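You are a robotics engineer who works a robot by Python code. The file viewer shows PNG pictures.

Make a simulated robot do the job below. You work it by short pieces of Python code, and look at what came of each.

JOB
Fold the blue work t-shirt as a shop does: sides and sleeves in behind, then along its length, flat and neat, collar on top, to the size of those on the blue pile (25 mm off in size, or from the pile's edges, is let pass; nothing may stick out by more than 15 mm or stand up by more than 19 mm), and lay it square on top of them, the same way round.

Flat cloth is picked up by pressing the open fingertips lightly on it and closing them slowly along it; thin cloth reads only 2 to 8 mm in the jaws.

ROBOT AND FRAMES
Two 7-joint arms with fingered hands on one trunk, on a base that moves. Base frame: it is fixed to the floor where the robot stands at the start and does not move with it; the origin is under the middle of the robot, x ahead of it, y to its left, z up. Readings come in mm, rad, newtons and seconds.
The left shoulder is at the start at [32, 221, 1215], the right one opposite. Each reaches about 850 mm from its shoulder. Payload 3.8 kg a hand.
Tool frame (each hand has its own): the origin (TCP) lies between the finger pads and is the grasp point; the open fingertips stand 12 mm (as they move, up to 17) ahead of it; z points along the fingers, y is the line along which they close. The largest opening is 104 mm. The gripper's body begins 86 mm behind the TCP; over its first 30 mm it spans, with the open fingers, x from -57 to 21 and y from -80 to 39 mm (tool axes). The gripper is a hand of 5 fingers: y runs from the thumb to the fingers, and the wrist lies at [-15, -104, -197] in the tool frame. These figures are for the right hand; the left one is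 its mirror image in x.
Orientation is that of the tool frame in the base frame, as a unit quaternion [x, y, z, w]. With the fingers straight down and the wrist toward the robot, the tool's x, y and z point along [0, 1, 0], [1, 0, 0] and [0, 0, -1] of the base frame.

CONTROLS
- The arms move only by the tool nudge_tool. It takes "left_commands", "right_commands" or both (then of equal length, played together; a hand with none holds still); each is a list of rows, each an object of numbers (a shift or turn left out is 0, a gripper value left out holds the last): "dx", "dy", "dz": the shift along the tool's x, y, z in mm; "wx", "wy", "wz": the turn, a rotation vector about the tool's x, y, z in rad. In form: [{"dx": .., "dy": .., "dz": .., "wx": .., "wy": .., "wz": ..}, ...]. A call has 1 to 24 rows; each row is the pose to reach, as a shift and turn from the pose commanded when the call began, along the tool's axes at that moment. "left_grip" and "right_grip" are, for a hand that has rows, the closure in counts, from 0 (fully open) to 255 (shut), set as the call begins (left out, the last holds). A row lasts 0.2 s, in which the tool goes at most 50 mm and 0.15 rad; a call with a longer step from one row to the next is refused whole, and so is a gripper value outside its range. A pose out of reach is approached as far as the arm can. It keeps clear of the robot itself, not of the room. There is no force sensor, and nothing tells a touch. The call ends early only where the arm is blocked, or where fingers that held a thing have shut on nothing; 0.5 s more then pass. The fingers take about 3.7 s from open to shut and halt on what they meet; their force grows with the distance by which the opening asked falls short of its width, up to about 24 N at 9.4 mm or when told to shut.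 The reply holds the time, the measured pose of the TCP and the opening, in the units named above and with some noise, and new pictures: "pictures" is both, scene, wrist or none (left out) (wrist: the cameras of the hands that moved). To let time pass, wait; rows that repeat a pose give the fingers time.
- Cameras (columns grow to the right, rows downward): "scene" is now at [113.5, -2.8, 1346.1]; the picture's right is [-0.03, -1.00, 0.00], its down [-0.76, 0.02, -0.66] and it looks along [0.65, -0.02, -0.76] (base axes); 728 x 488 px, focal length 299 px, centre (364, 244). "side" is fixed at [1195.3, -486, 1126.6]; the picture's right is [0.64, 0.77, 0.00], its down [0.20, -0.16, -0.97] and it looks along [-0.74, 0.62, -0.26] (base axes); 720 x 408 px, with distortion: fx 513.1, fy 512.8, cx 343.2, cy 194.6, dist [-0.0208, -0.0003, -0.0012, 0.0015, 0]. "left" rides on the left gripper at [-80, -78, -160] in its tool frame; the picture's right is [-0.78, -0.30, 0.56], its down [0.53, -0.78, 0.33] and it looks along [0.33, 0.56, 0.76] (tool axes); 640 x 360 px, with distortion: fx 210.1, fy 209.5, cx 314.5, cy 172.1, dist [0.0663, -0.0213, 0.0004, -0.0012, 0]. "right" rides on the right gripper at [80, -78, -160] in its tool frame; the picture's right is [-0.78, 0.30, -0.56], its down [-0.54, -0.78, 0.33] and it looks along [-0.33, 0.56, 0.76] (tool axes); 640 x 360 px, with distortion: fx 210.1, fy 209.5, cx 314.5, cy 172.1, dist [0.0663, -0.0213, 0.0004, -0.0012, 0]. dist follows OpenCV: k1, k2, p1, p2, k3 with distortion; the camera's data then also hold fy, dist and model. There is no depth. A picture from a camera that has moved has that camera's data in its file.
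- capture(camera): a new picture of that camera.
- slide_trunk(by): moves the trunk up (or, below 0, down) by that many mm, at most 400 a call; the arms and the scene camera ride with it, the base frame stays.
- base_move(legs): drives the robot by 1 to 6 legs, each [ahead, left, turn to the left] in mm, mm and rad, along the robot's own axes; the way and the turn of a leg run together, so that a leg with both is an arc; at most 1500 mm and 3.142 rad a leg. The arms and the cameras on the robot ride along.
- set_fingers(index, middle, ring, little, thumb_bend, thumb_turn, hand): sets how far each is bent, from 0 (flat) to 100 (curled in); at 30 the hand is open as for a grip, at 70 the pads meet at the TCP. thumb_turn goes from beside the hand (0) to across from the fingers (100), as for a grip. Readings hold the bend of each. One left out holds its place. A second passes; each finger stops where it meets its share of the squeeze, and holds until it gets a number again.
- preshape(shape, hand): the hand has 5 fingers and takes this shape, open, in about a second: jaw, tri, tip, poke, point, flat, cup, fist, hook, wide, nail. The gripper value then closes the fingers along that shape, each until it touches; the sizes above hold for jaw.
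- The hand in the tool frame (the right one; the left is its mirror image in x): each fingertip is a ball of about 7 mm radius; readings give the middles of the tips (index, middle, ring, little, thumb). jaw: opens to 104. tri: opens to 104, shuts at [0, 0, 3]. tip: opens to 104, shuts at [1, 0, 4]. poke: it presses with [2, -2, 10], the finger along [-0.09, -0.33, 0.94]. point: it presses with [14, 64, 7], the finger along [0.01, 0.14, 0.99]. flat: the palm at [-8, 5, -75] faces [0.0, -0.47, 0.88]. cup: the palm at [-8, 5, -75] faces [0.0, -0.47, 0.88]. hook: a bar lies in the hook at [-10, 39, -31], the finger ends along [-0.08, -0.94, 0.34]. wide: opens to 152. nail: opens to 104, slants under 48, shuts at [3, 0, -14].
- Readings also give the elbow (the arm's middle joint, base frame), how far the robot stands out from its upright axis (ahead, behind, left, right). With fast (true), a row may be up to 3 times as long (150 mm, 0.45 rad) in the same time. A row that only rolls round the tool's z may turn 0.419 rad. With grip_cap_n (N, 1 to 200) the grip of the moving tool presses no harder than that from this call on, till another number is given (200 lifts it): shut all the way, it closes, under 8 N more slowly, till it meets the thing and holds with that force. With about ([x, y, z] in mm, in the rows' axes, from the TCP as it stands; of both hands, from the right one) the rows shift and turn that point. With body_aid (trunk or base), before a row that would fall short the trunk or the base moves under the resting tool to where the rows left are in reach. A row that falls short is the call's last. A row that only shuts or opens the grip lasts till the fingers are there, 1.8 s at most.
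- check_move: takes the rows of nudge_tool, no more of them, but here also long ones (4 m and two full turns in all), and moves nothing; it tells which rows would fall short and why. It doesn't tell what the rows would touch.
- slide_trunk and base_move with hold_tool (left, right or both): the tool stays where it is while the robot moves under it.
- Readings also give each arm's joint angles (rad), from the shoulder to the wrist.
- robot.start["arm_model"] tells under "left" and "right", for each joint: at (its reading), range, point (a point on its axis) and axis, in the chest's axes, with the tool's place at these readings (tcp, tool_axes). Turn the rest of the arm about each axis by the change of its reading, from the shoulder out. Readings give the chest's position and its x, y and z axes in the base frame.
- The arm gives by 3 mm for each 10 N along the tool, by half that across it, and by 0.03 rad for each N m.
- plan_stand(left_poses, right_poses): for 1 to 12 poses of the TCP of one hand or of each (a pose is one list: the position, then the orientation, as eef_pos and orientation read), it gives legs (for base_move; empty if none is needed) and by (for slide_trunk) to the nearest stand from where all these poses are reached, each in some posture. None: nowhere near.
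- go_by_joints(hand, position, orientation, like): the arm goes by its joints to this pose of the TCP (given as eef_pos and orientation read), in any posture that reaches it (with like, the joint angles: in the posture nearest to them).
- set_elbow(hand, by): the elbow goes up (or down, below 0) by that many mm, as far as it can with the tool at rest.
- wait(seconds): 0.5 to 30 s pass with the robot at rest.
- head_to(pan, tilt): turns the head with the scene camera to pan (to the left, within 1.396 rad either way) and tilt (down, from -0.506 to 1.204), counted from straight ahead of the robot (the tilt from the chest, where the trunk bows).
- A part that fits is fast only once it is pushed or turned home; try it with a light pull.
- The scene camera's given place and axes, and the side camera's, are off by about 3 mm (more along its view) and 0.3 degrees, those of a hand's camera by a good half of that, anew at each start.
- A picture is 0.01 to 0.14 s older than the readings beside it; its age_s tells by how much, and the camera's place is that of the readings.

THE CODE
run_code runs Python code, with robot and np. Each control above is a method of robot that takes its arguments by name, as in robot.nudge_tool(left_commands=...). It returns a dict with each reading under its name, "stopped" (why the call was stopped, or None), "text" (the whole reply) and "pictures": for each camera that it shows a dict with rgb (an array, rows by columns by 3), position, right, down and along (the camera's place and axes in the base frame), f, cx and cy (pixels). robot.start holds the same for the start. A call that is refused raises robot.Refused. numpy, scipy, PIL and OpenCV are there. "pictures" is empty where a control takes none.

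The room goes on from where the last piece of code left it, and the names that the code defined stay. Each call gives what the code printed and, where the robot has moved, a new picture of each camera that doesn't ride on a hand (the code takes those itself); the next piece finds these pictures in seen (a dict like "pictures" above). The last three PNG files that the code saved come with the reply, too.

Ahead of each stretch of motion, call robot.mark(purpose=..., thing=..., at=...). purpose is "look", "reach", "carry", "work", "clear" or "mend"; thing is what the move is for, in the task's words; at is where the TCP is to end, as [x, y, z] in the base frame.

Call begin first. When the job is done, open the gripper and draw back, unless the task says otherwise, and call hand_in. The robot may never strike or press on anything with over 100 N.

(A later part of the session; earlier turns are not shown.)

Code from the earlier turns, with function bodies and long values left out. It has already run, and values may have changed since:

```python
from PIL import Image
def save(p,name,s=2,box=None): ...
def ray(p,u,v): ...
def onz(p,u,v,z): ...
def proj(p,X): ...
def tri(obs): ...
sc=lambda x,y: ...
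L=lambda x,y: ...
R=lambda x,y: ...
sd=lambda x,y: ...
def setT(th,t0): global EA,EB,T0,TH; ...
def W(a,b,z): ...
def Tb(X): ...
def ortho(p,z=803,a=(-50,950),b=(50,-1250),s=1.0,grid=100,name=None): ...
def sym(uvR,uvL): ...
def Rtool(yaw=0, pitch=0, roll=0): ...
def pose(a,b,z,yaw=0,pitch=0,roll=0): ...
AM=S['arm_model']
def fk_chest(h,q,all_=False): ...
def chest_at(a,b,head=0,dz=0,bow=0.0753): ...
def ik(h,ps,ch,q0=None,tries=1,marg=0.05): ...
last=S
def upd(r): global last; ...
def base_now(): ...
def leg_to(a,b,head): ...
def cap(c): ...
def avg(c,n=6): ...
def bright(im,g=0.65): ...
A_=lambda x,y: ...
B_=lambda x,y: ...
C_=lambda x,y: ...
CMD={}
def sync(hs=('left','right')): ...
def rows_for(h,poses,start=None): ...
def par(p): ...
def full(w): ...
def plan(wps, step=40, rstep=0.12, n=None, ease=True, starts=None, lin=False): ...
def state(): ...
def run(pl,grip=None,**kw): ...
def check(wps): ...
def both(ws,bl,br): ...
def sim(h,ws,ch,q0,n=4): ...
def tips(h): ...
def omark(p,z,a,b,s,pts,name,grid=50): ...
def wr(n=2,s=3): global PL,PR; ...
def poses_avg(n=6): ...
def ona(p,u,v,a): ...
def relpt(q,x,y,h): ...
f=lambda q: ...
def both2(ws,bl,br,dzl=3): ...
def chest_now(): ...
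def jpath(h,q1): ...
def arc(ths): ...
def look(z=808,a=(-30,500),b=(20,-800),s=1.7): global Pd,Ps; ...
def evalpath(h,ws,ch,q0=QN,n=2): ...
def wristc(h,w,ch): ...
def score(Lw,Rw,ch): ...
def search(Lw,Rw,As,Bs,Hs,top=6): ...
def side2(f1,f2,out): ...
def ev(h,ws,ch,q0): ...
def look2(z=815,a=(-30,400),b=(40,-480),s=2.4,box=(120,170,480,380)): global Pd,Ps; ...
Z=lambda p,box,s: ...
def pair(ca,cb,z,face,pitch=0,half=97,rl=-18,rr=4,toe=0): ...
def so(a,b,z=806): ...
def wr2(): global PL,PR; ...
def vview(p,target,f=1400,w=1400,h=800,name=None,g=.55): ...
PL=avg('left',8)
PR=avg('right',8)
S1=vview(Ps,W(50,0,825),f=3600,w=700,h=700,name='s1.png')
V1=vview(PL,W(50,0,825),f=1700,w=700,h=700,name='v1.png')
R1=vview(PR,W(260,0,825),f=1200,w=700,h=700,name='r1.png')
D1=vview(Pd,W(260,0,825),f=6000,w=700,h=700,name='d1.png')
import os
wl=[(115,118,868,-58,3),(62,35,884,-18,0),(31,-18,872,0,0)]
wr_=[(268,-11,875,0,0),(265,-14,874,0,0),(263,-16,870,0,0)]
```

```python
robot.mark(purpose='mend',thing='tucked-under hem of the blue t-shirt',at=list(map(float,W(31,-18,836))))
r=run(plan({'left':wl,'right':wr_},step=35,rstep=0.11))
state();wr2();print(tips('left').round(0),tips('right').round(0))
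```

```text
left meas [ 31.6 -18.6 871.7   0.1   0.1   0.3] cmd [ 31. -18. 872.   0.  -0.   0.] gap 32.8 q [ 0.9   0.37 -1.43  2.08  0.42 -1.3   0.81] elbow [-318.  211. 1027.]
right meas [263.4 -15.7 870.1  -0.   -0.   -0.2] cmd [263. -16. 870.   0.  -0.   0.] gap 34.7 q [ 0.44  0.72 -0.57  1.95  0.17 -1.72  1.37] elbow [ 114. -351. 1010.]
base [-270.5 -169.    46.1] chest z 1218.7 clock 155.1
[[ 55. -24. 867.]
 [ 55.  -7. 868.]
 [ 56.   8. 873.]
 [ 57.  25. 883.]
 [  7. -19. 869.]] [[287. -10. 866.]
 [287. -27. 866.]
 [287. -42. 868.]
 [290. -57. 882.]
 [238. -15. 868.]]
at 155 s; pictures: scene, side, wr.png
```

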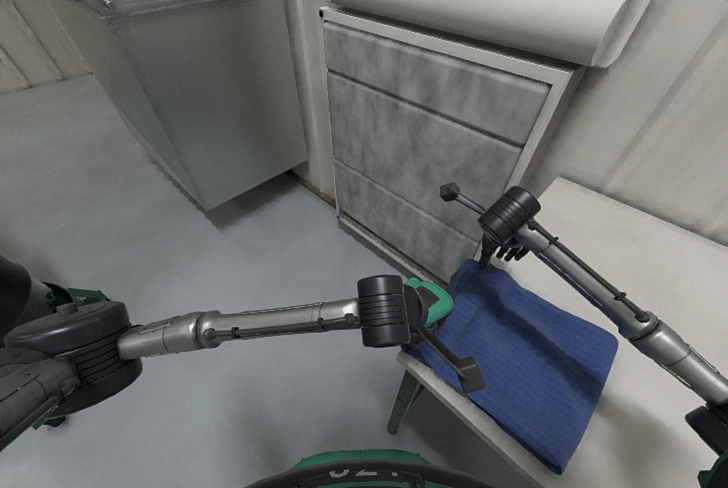

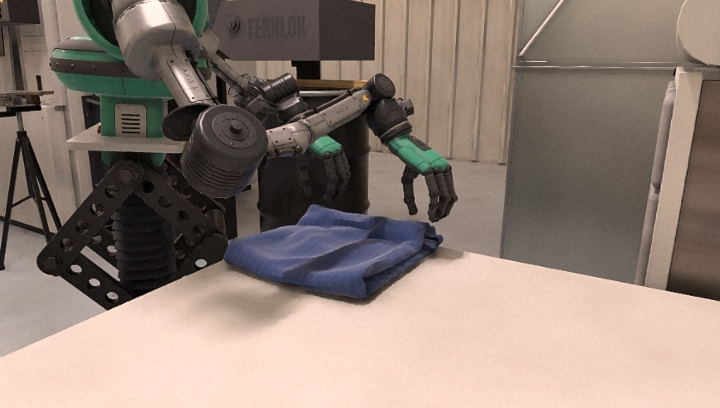

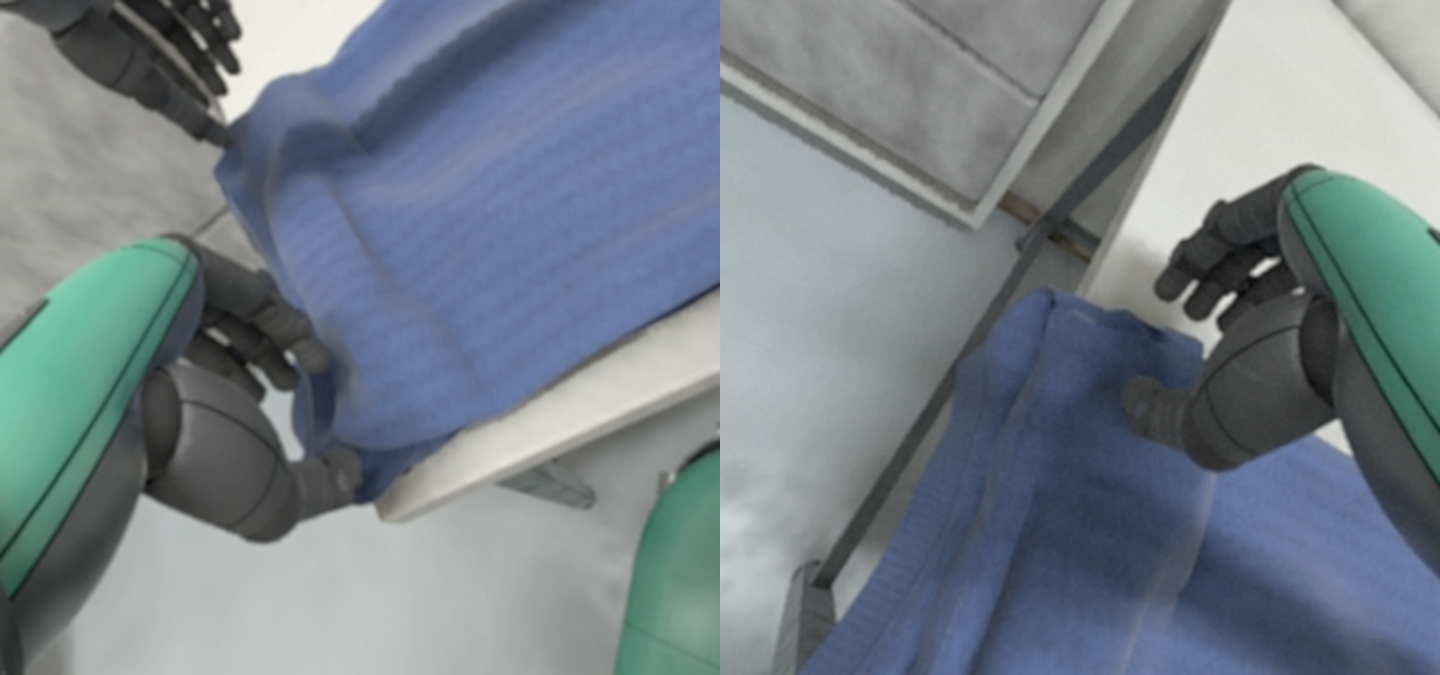

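```python
omark(PL,842,(-40,120),(60,-100),4,tips('left'),'o1.png',grid=20)
omark(PR,840,(180,340),(60,-100),4,tips('right'),'o2.png',grid=20)
side2('o1.png','o2.png','o.png')
```

```text
at 155 s; pictures: o1.png, o2.png, o.png
```

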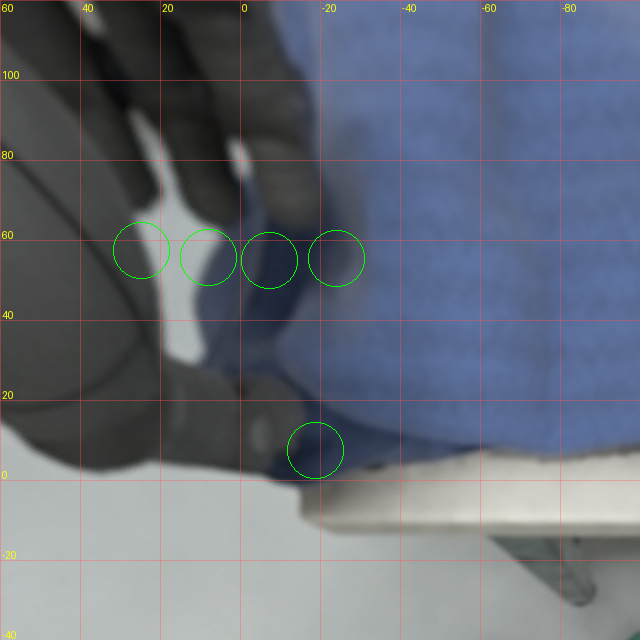

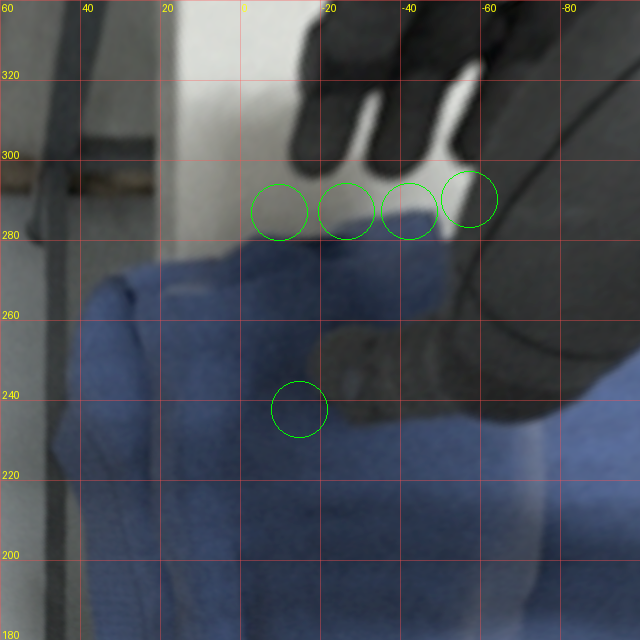

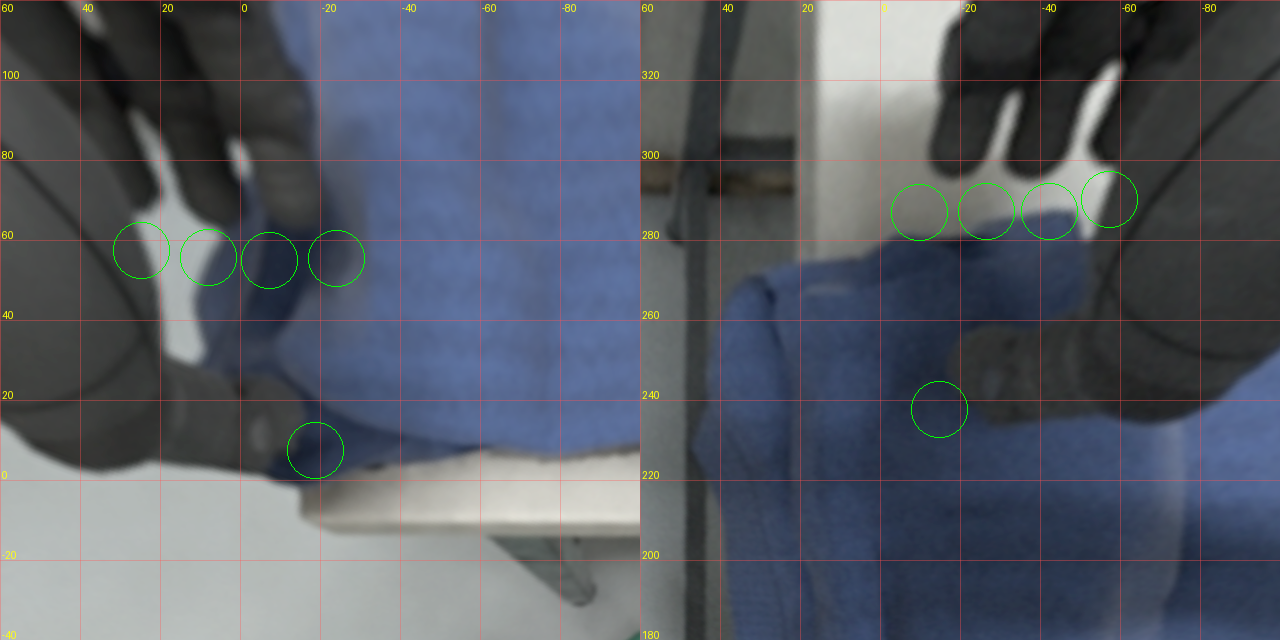

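```python
r=run(plan({'left':[(28,-22,860,0),(28,-22,836,0)],'right':[(266,-16,858,0),(266,-16,834,0)]},step=14))
r=run(plan({'left':[(30,-22,836,0)],'right':[(264,-16,834,0)]},n=8,ease=False),grip=255)
state();wr2();Pd=avg('side',4);save(bright(Pd['rgb'],.55),'c.png',7,(270,170,470,290))
```

```text
left meas [ 30.2 -22.7 835.   -0.    0.1   0.3] cmd [ 30. -22. 836.   0.  -0.   0.] gap 0.0 q [ 0.84  0.37 -1.48  2.02  0.34 -1.23  0.82] elbow [-326.  203. 1015.]
right meas [264.3 -15.3 833.6  -0.   -0.   -0.2] cmd [264. -16. 834.   0.  -0.   0.] gap 1.2 q [ 0.41  0.71 -0.61  1.88  0.14 -1.63  1.41] elbow [ 108. -354. 1005.]
base [-270.5 -169.    46.1] chest z 1218.7 clock 160.3
at 160 s; pictures: scene, side, wr.png, c.png
```

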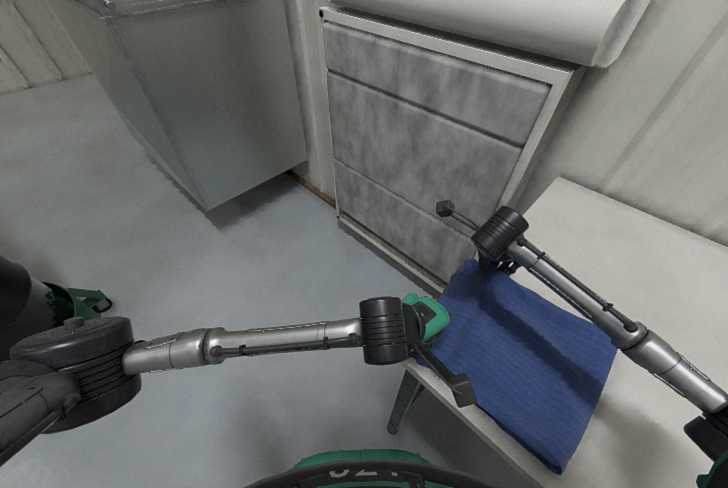

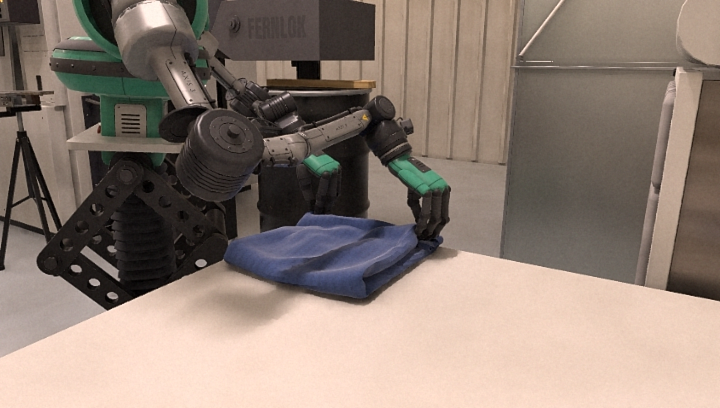

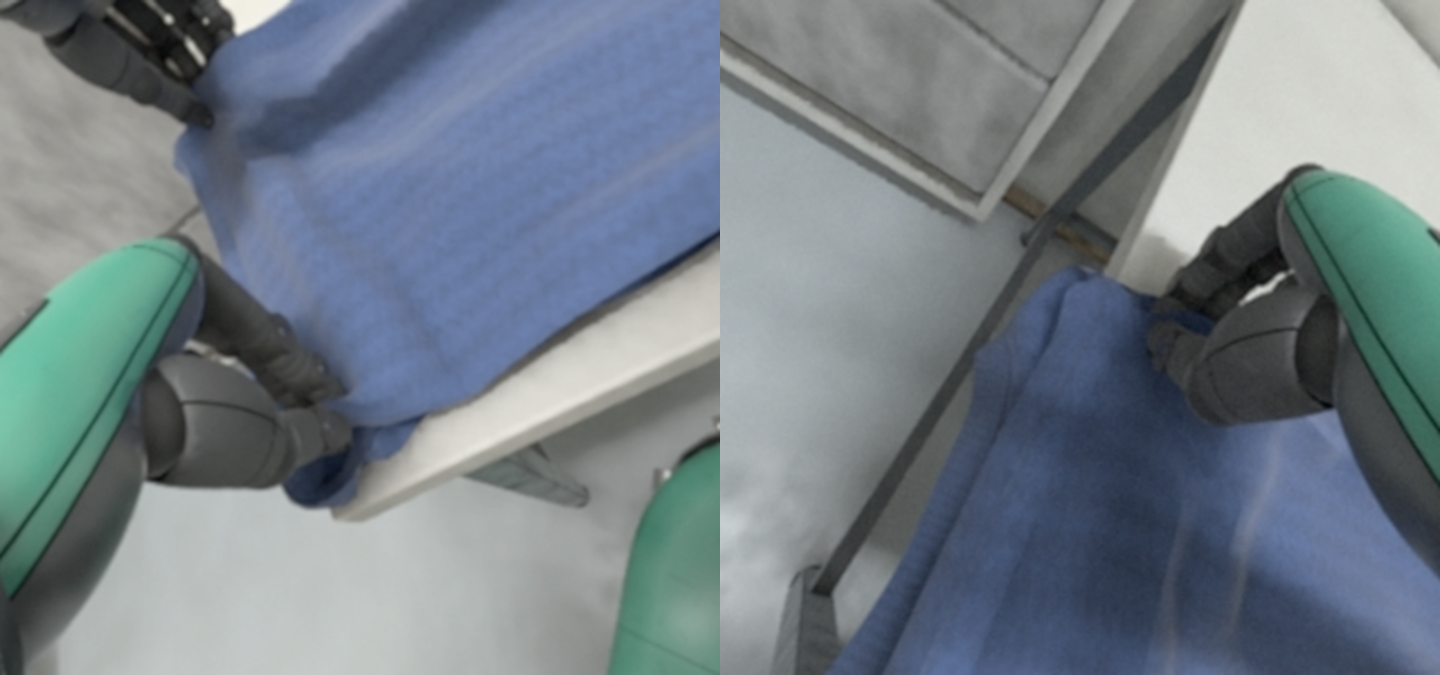

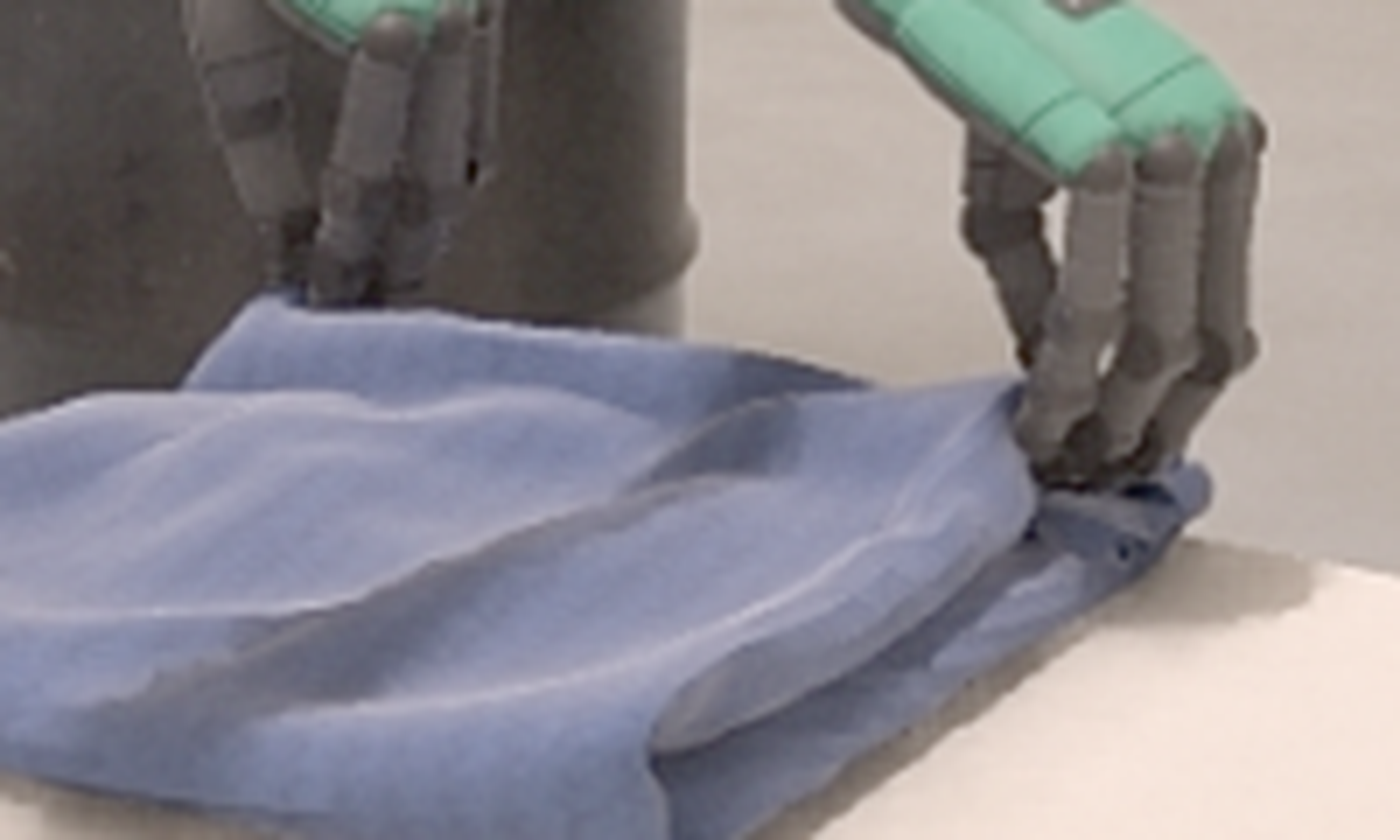

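```python
robot.mark(purpose='mend',thing='tucked-under hem of the blue t-shirt',at=list(map(float,W(32,-18,900))))
r=run(plan({'left':[(32,-22,870,0,0,5),(34,-20,900,0,0,15)],'right':[(266,-17,868,0,0,5),(270,-16,898,0,0,15)]},step=18))
state();wr2();Pd=avg('side',4);save(bright(Pd['rgb'],.55),'c.png',6,(250,160,490,300))
```

```text
left meas [ 33.9 -21.  899.4   0.3  -0.4  15.2] cmd [ 34. -20. 900.  -0.  -0.  15.] gap 0.0 q [ 0.98  0.22 -1.51  2.08  0.3  -1.58  0.8 ] elbow [-272.  196. 1039.]
right meas [269.9 -15.9 898.   -0.    0.1  14.9] cmd [270. -16. 898.  -0.  -0.  15.] gap 1.2 q [ 0.27  0.83 -0.39  2.1   0.26 -1.5   1.49] elbow [ 107. -399. 1021.]
base [-270.5 -169.    46.1] chest z 1219.1 clock 162.0
at 162 s; pictures: scene, side, wr.png, c.png
```

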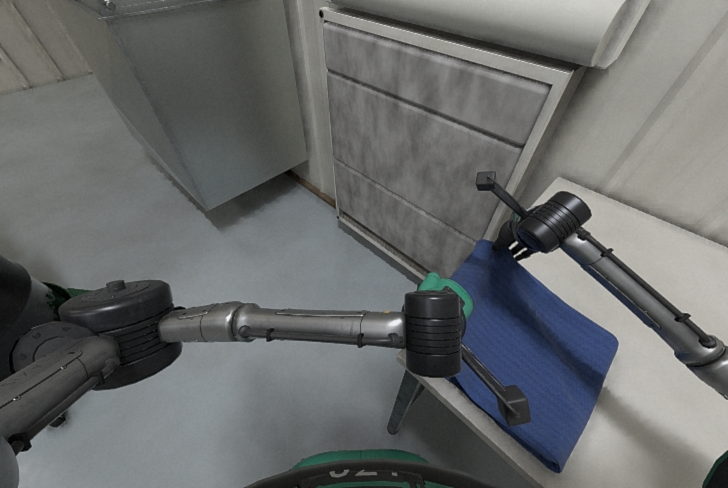

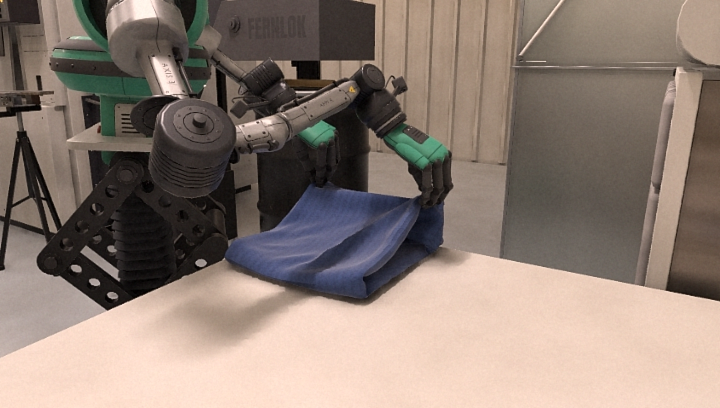

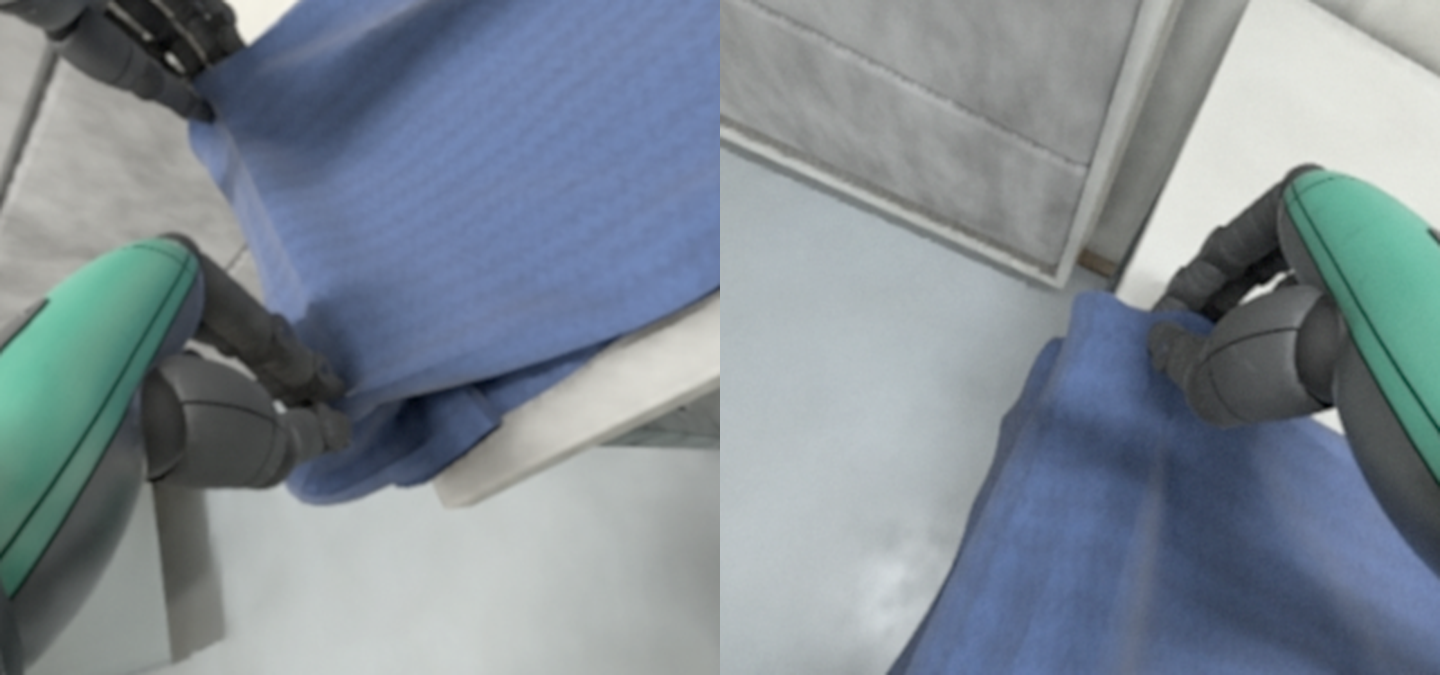

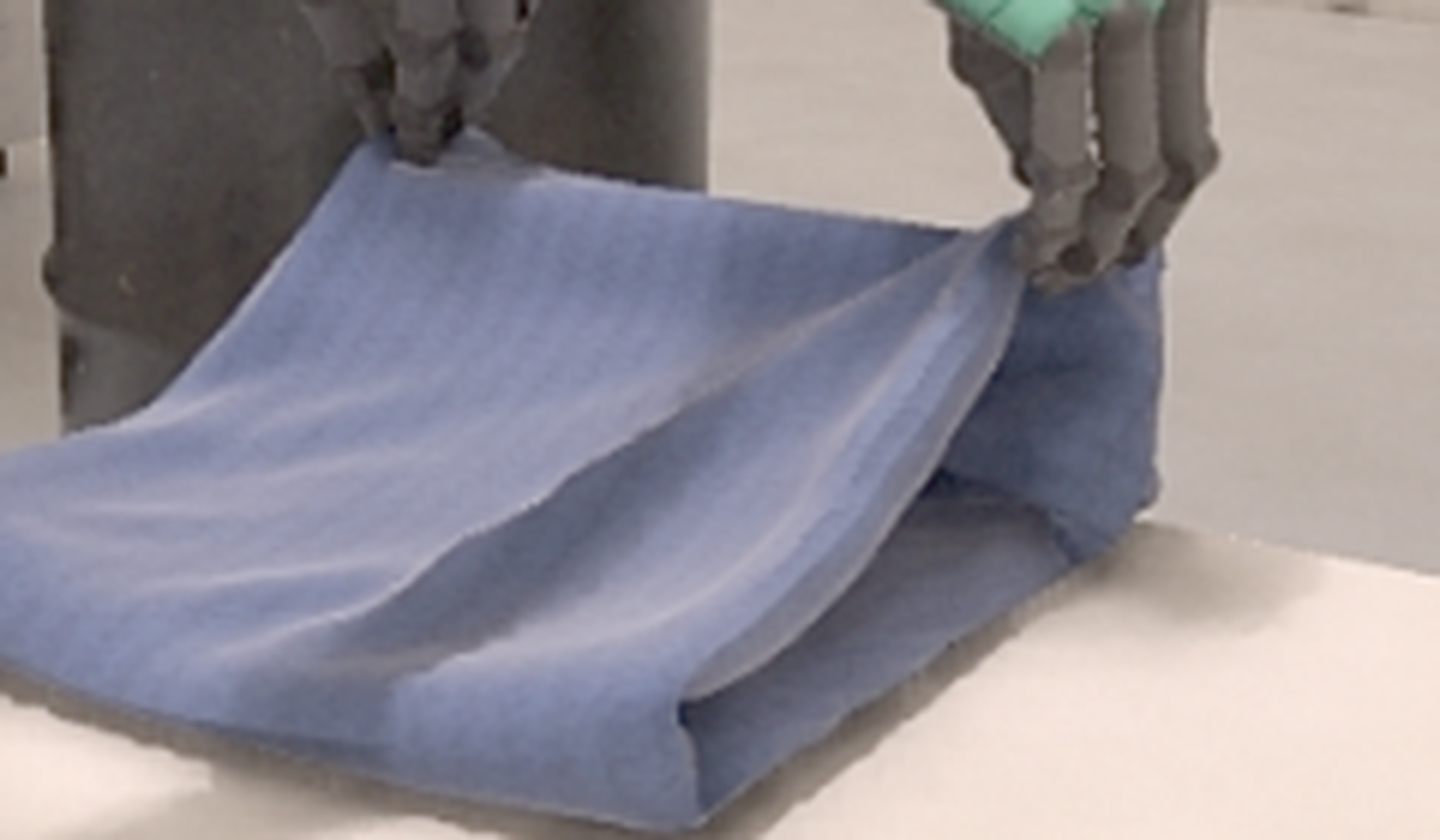

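```python
Pd=avg('side',8);PL=avg('left',8);PR=avg('right',8);Ps=avg('scene',8)
def ona(p,u,v,a):
    o,d=ray(p,u,v);o2=Tb(o);d2=Tb(o+d)-o2;return o2+d2*(a-o2[0])/d2[0]
zz=Z(Pd,(250,160),6)
for nm,x,y in [('top fwd',1160,260),('bottom',1155,500),('tip',1080,560),('tip2',1050,510),('pinch',1060,280),('foldtop',680,705),('foldbot',700,825),('e1',850,600),('e2',960,420)]:
    print(nm,[ona(*zz(x,y),a).round(0) for a in (275,285,295)])
print('inner',Tb(onz(*zz(940,470),815)).round(0),Tb(onz(*zz(1050,510),815)).round(0))
save(bright(PL['rgb'],.55),'l.png',6,(250,140,480,300))
save(bright(Ps['rgb'],.6),'s.png',5,(380,200,640,488))
```

```text
top fwd [array([275.,  24., 873.]), array([285.,  -2., 881.]), array([295., -29., 889.])]
bottom [array([275.,  31., 794.]), array([285.,   4., 804.]), array([295., -23., 814.])]
tip [array([275., -29., 793.]), array([285., -53., 804.]), array([295., -78., 814.])]
tip2 [array([275., -53., 817.]), array([285., -77., 826.]), array([ 295., -101.,  836.])]
pinch [array([275., -53., 886.]), array([285., -77., 893.]), array([ 295., -101.,  901.])]
foldtop [array([ 275., -266.,  837.]), array([ 285., -284.,  845.]), array([ 295., -301.,  854.])]
foldbot [array([ 275., -256.,  802.]), array([ 285., -274.,  812.]), array([ 295., -292.,  822.])]
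e1 [array([ 275., -180.,  833.]), array([ 285., -201.,  842.]), array([ 295., -221.,  851.])]
e2 [array([ 275., -118.,  863.]), array([ 285., -140.,  871.]), array([ 295., -162.,  879.])]
inner [231. -34. 815.] [273. -48. 815.]
at 162 s; pictures: l.png, s.png
```

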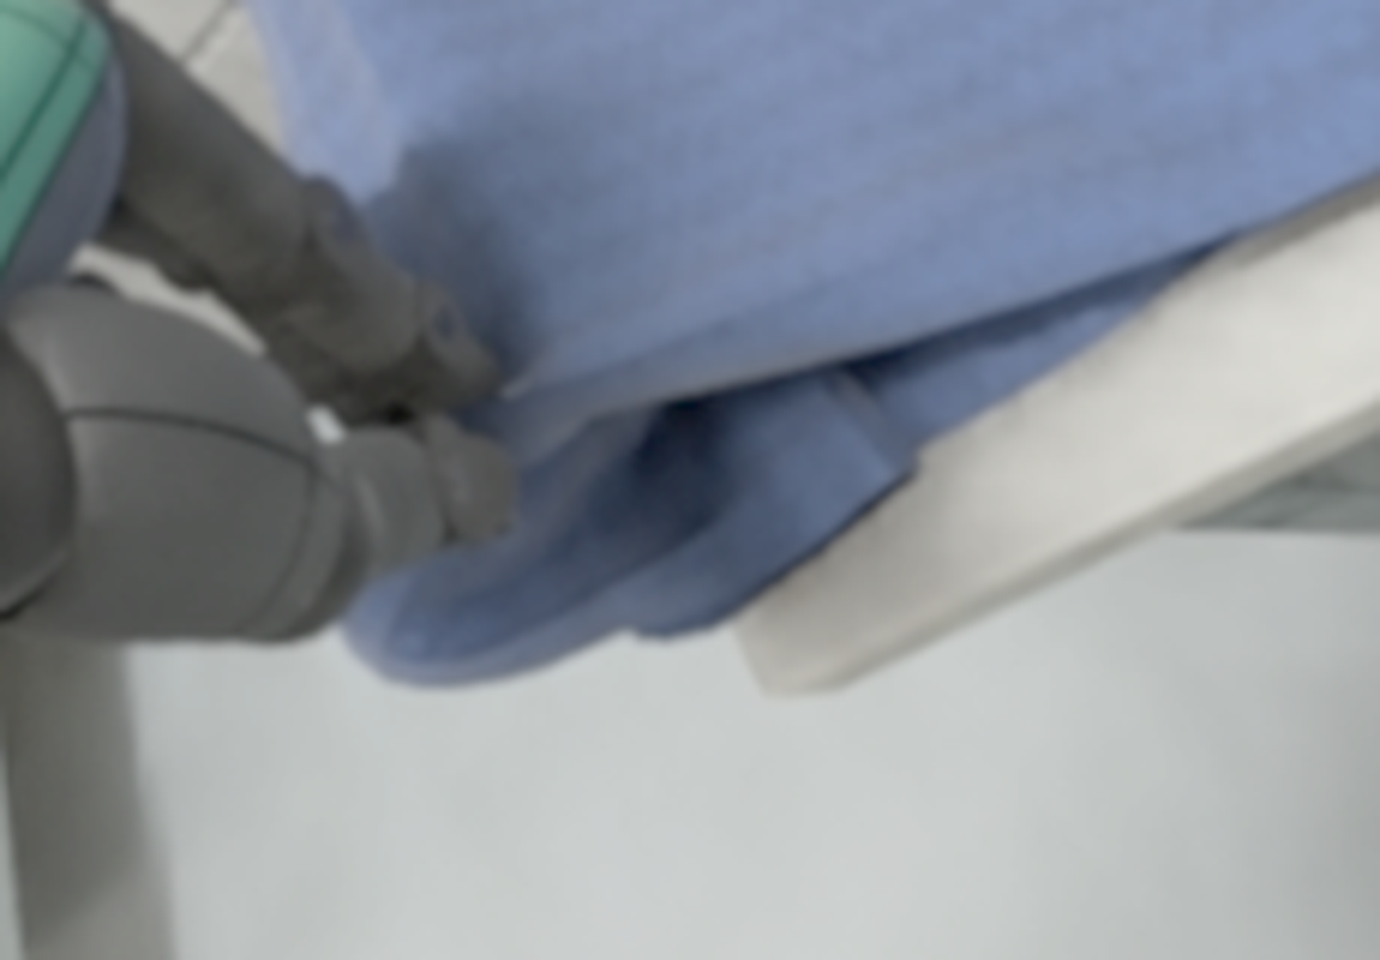

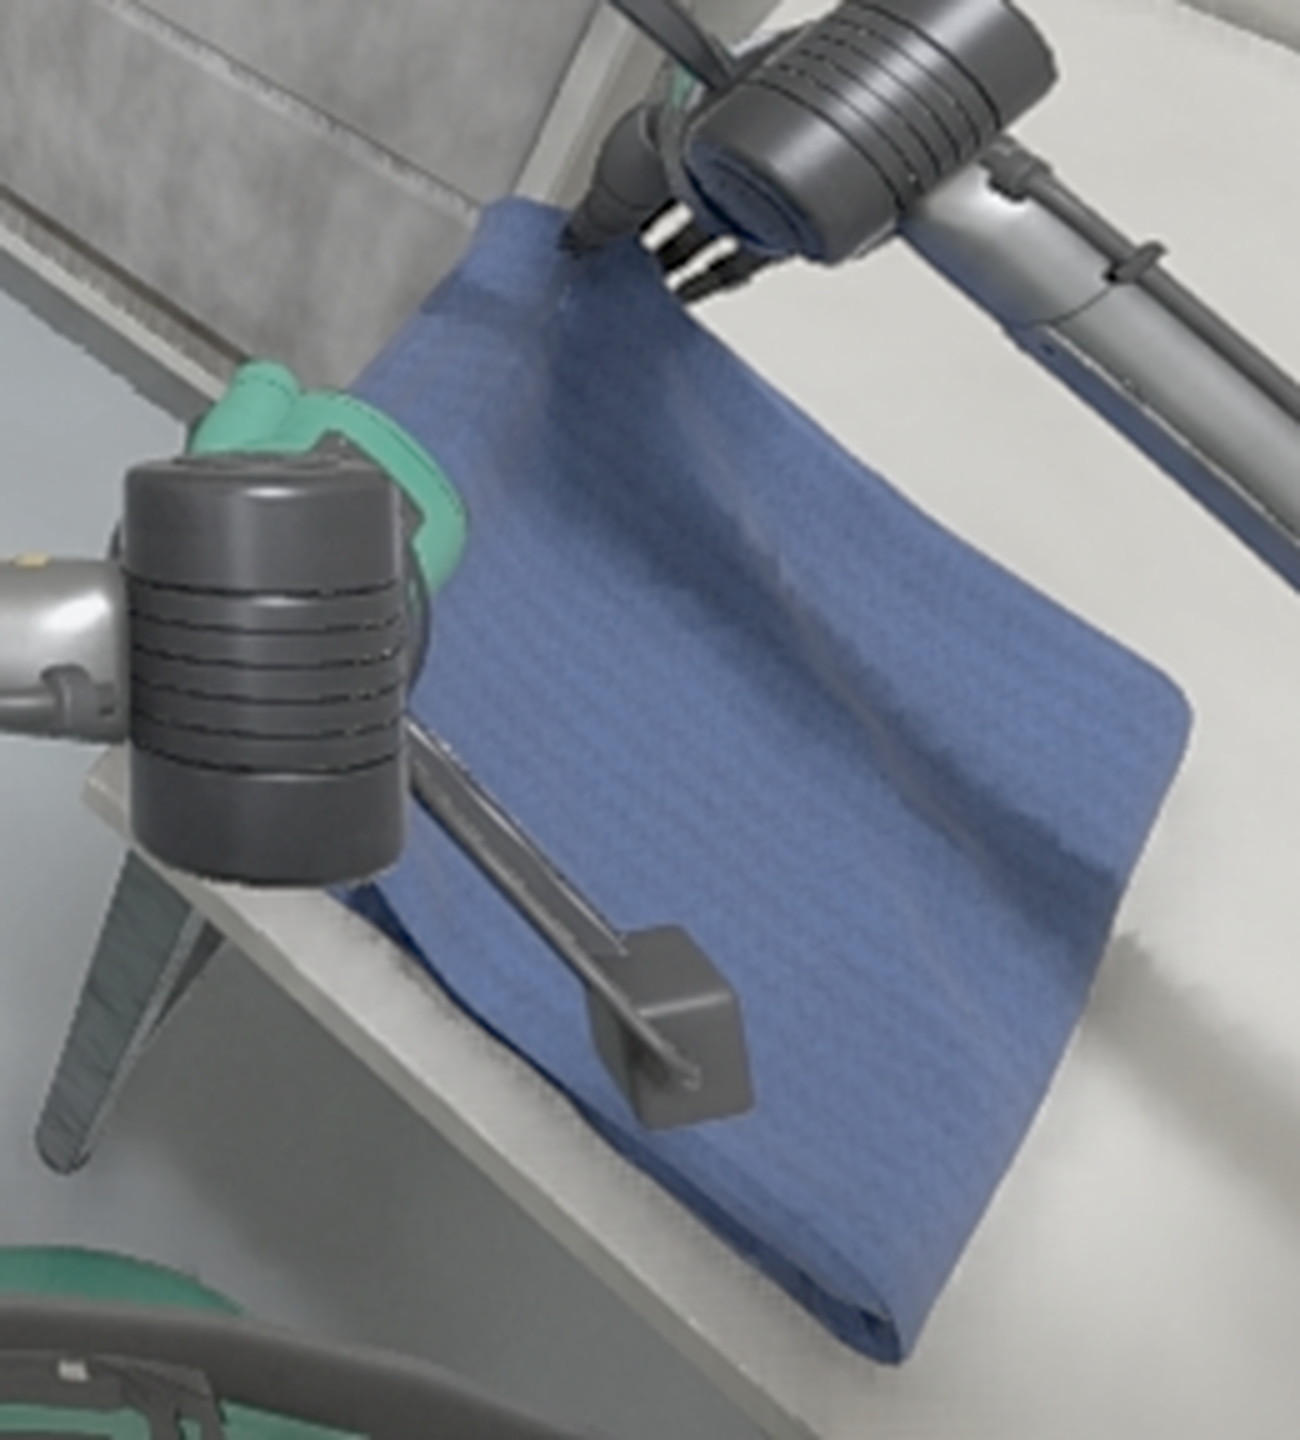

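```python
zl=Z(PL,(250,140),6);print(Tb(PL['position']))
for nm,x,y in [('tip',915,465),('tipin',830,370),('loop',345,630),('loop2',420,685),('sh',640,635),('tabcorner',770,690),('side',1230,240),('mid',700,520),('dark',690,410)]:
    print(nm,[Tb(onz(*zl(x,y),z)).round(0) for z in (800,812,825,850,880)])
```

```text
[ -40.93423306 -139.8977075  1033.4       ]
tip [array([ 21., -46., 800.]), array([ 18., -51., 812.]), array([ 14., -56., 825.]), array([  8., -66., 850.]), array([ -0., -78., 880.])]
tipin [array([ 44., -41., 800.]), array([ 40., -46., 812.]), array([ 35., -51., 825.]), array([ 26., -62., 850.]), array([ 15., -75., 880.])]
loop [array([ 59., 115., 800.]), array([ 54., 102., 812.]), array([ 49.,  88., 825.]), array([ 38.,  61., 850.]), array([ 25.,  28., 880.])]
loop2 [array([ 36.,  94., 800.]), array([ 32.,  82., 812.]), array([ 28.,  69., 825.]), array([ 20.,  44., 850.]), array([ 10.,  14., 880.])]
sh [array([ 20.,  26., 800.]), array([ 17.,  18., 812.]), array([ 13.,   9., 825.]), array([  7.,  -9., 850.]), array([ -1., -31., 880.])]
tabcorner [array([ -1.,   3., 800.]), array([ -3.,  -4., 812.]), array([ -5., -12., 825.]), array([-10., -28., 850.]), array([-15., -46., 880.])]
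side [array([  27., -109.,  800.]), array([  23., -111.,  812.]), array([  19., -113.,  825.]), array([  12., -116.,  850.]), array([   3., -120.,  880.])]
mid [array([ 33.,   1., 800.]), array([ 29.,  -6., 812.]), array([ 25., -14., 825.]), array([ 17., -29., 850.]), array([  8., -47., 880.])]
dark [array([ 54.,  -9., 800.]), array([ 49., -16., 812.]), array([ 44., -23., 825.]), array([ 34., -37., 850.]), array([ 21., -54., 880.])]
at 162 s; pictures: none, as the robot has not moved
```

```python
import glob,time
for f in sorted(glob.glob('*.png'),key=os.path.getmtime): print(f,Image.open(f).size,int(time.time()-os.path.getmtime(f)))
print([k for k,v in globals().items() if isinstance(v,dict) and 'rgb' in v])
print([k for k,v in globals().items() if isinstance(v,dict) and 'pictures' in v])
```

```text
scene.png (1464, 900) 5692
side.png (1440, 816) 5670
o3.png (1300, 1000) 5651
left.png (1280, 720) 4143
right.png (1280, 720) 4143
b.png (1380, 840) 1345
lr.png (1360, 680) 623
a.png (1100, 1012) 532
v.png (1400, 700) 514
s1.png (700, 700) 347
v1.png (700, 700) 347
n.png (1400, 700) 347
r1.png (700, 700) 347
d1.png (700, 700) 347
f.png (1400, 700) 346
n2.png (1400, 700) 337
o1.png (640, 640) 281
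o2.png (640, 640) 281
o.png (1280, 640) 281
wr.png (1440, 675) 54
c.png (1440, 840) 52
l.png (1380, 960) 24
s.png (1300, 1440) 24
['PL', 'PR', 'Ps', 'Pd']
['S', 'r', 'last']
at 162 s; pictures: none, as the robot has not moved
```

```python
Image.open('b.png').save('x1.png');Image.open('lr.png').save('x2.png');Image.open('o3.png').save('x3.png')
```

```text
at 162 s; pictures: x1.png, x2.png, x3.png
```

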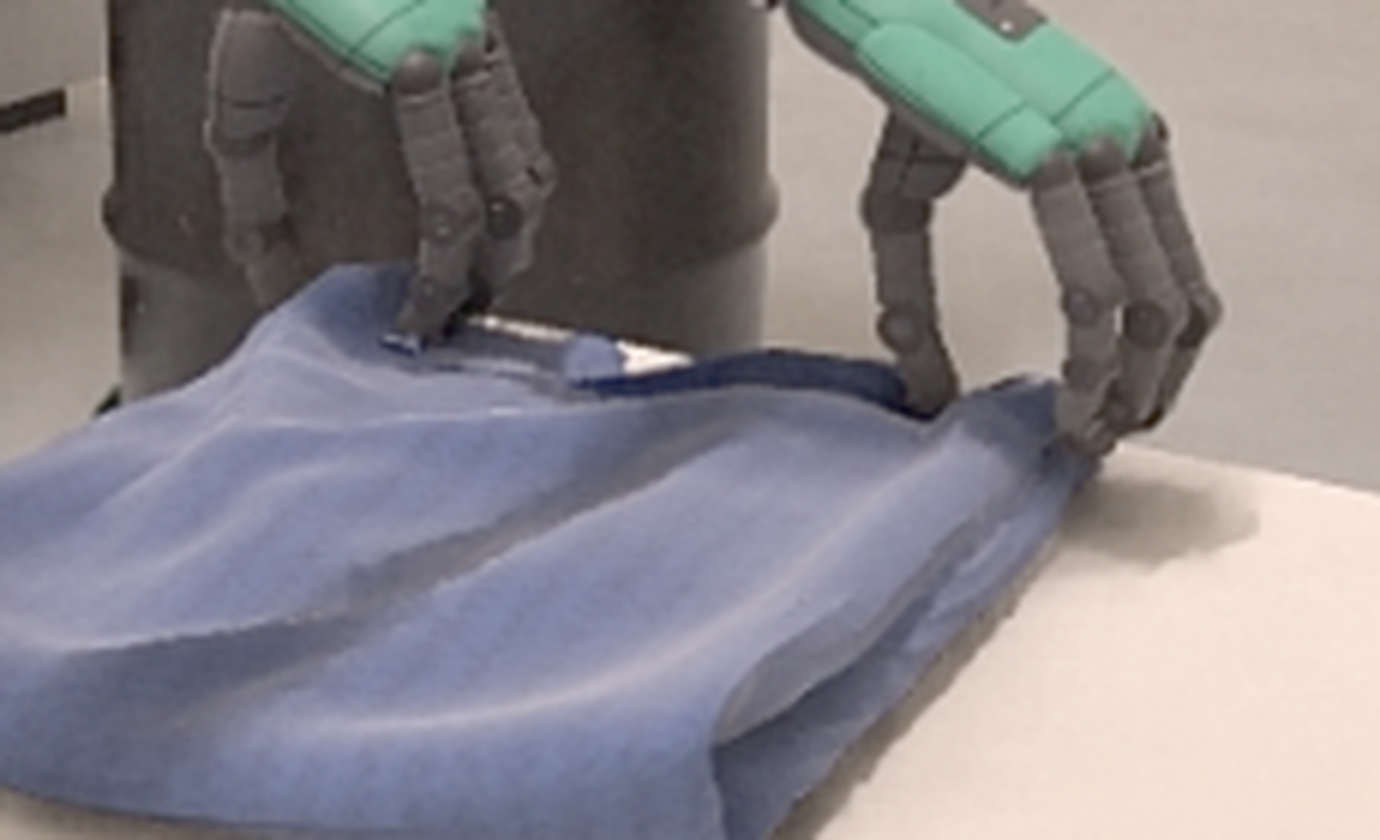

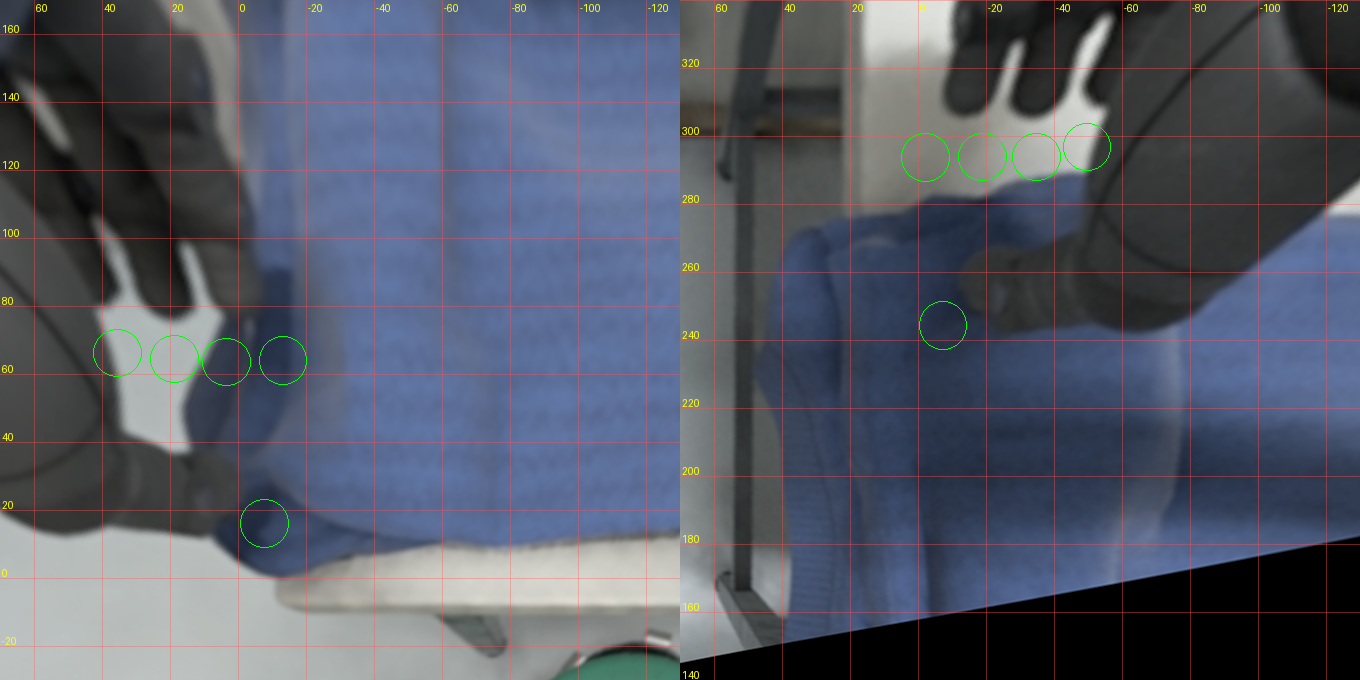

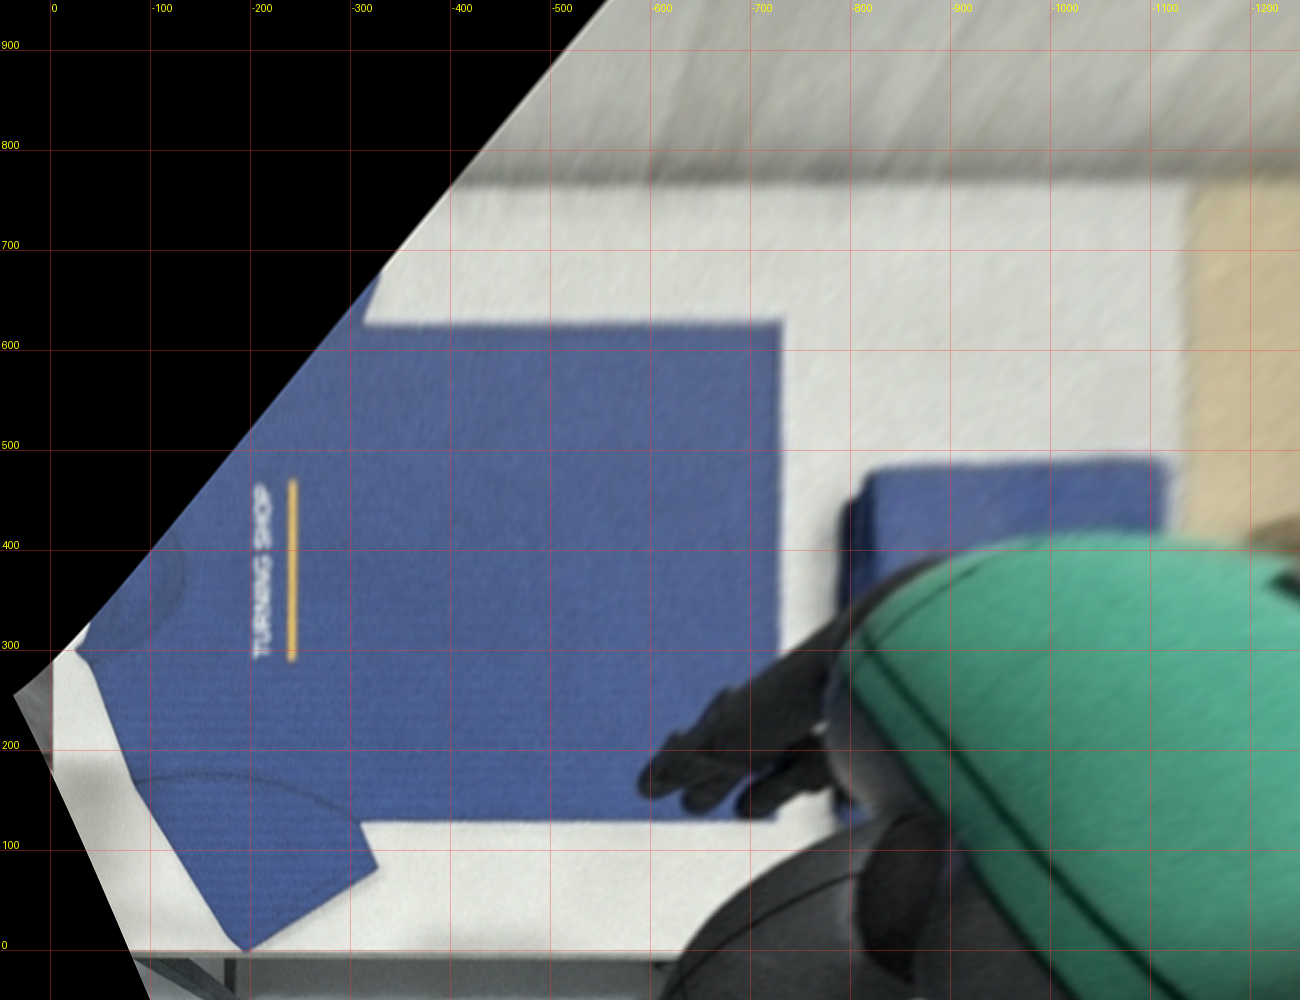

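```python
def enh(p,box,s,name,lo=2,hi=98):
    im=np.array(Image.fromarray(p['rgb']).crop(box).resize((int((box[2]-box[0])*s),int((box[3]-box[1])*s)),Image.BICUBIC)).astype(float)
    g=im.mean(2);m=im[...,2]>im[...,0]+12
    l,h=np.percentile(g[m],[lo,hi]);o=np.clip((im-l*0.6)/(h*1.25-l*0.6),0,1)**0.8
    Image.fromarray((o*255).astype(np.uint8)).save(name)
Pd=avg('side',24)
enh(Pd,(385,180,460,270),11,'c.png')
PL=avg('left',16);enh(PL,(290,170,430,270),10,'l.png')
PR=avg('right',16);enh(PR,(150,160,380,360),5,'r.png')
X,res=tri([(PR,272.2,191.1),(Ps,482,240),(Pd,443.3,203.5)]);print(Tb(X),res)
```

```text
[281.86407715  20.09919383 877.25044791] [array([1.9, 2. ]), array([-1.2,  1.5]), array([ 2.5, -1.7])]
at 162 s; pictures: c.png, l.png, r.png
```

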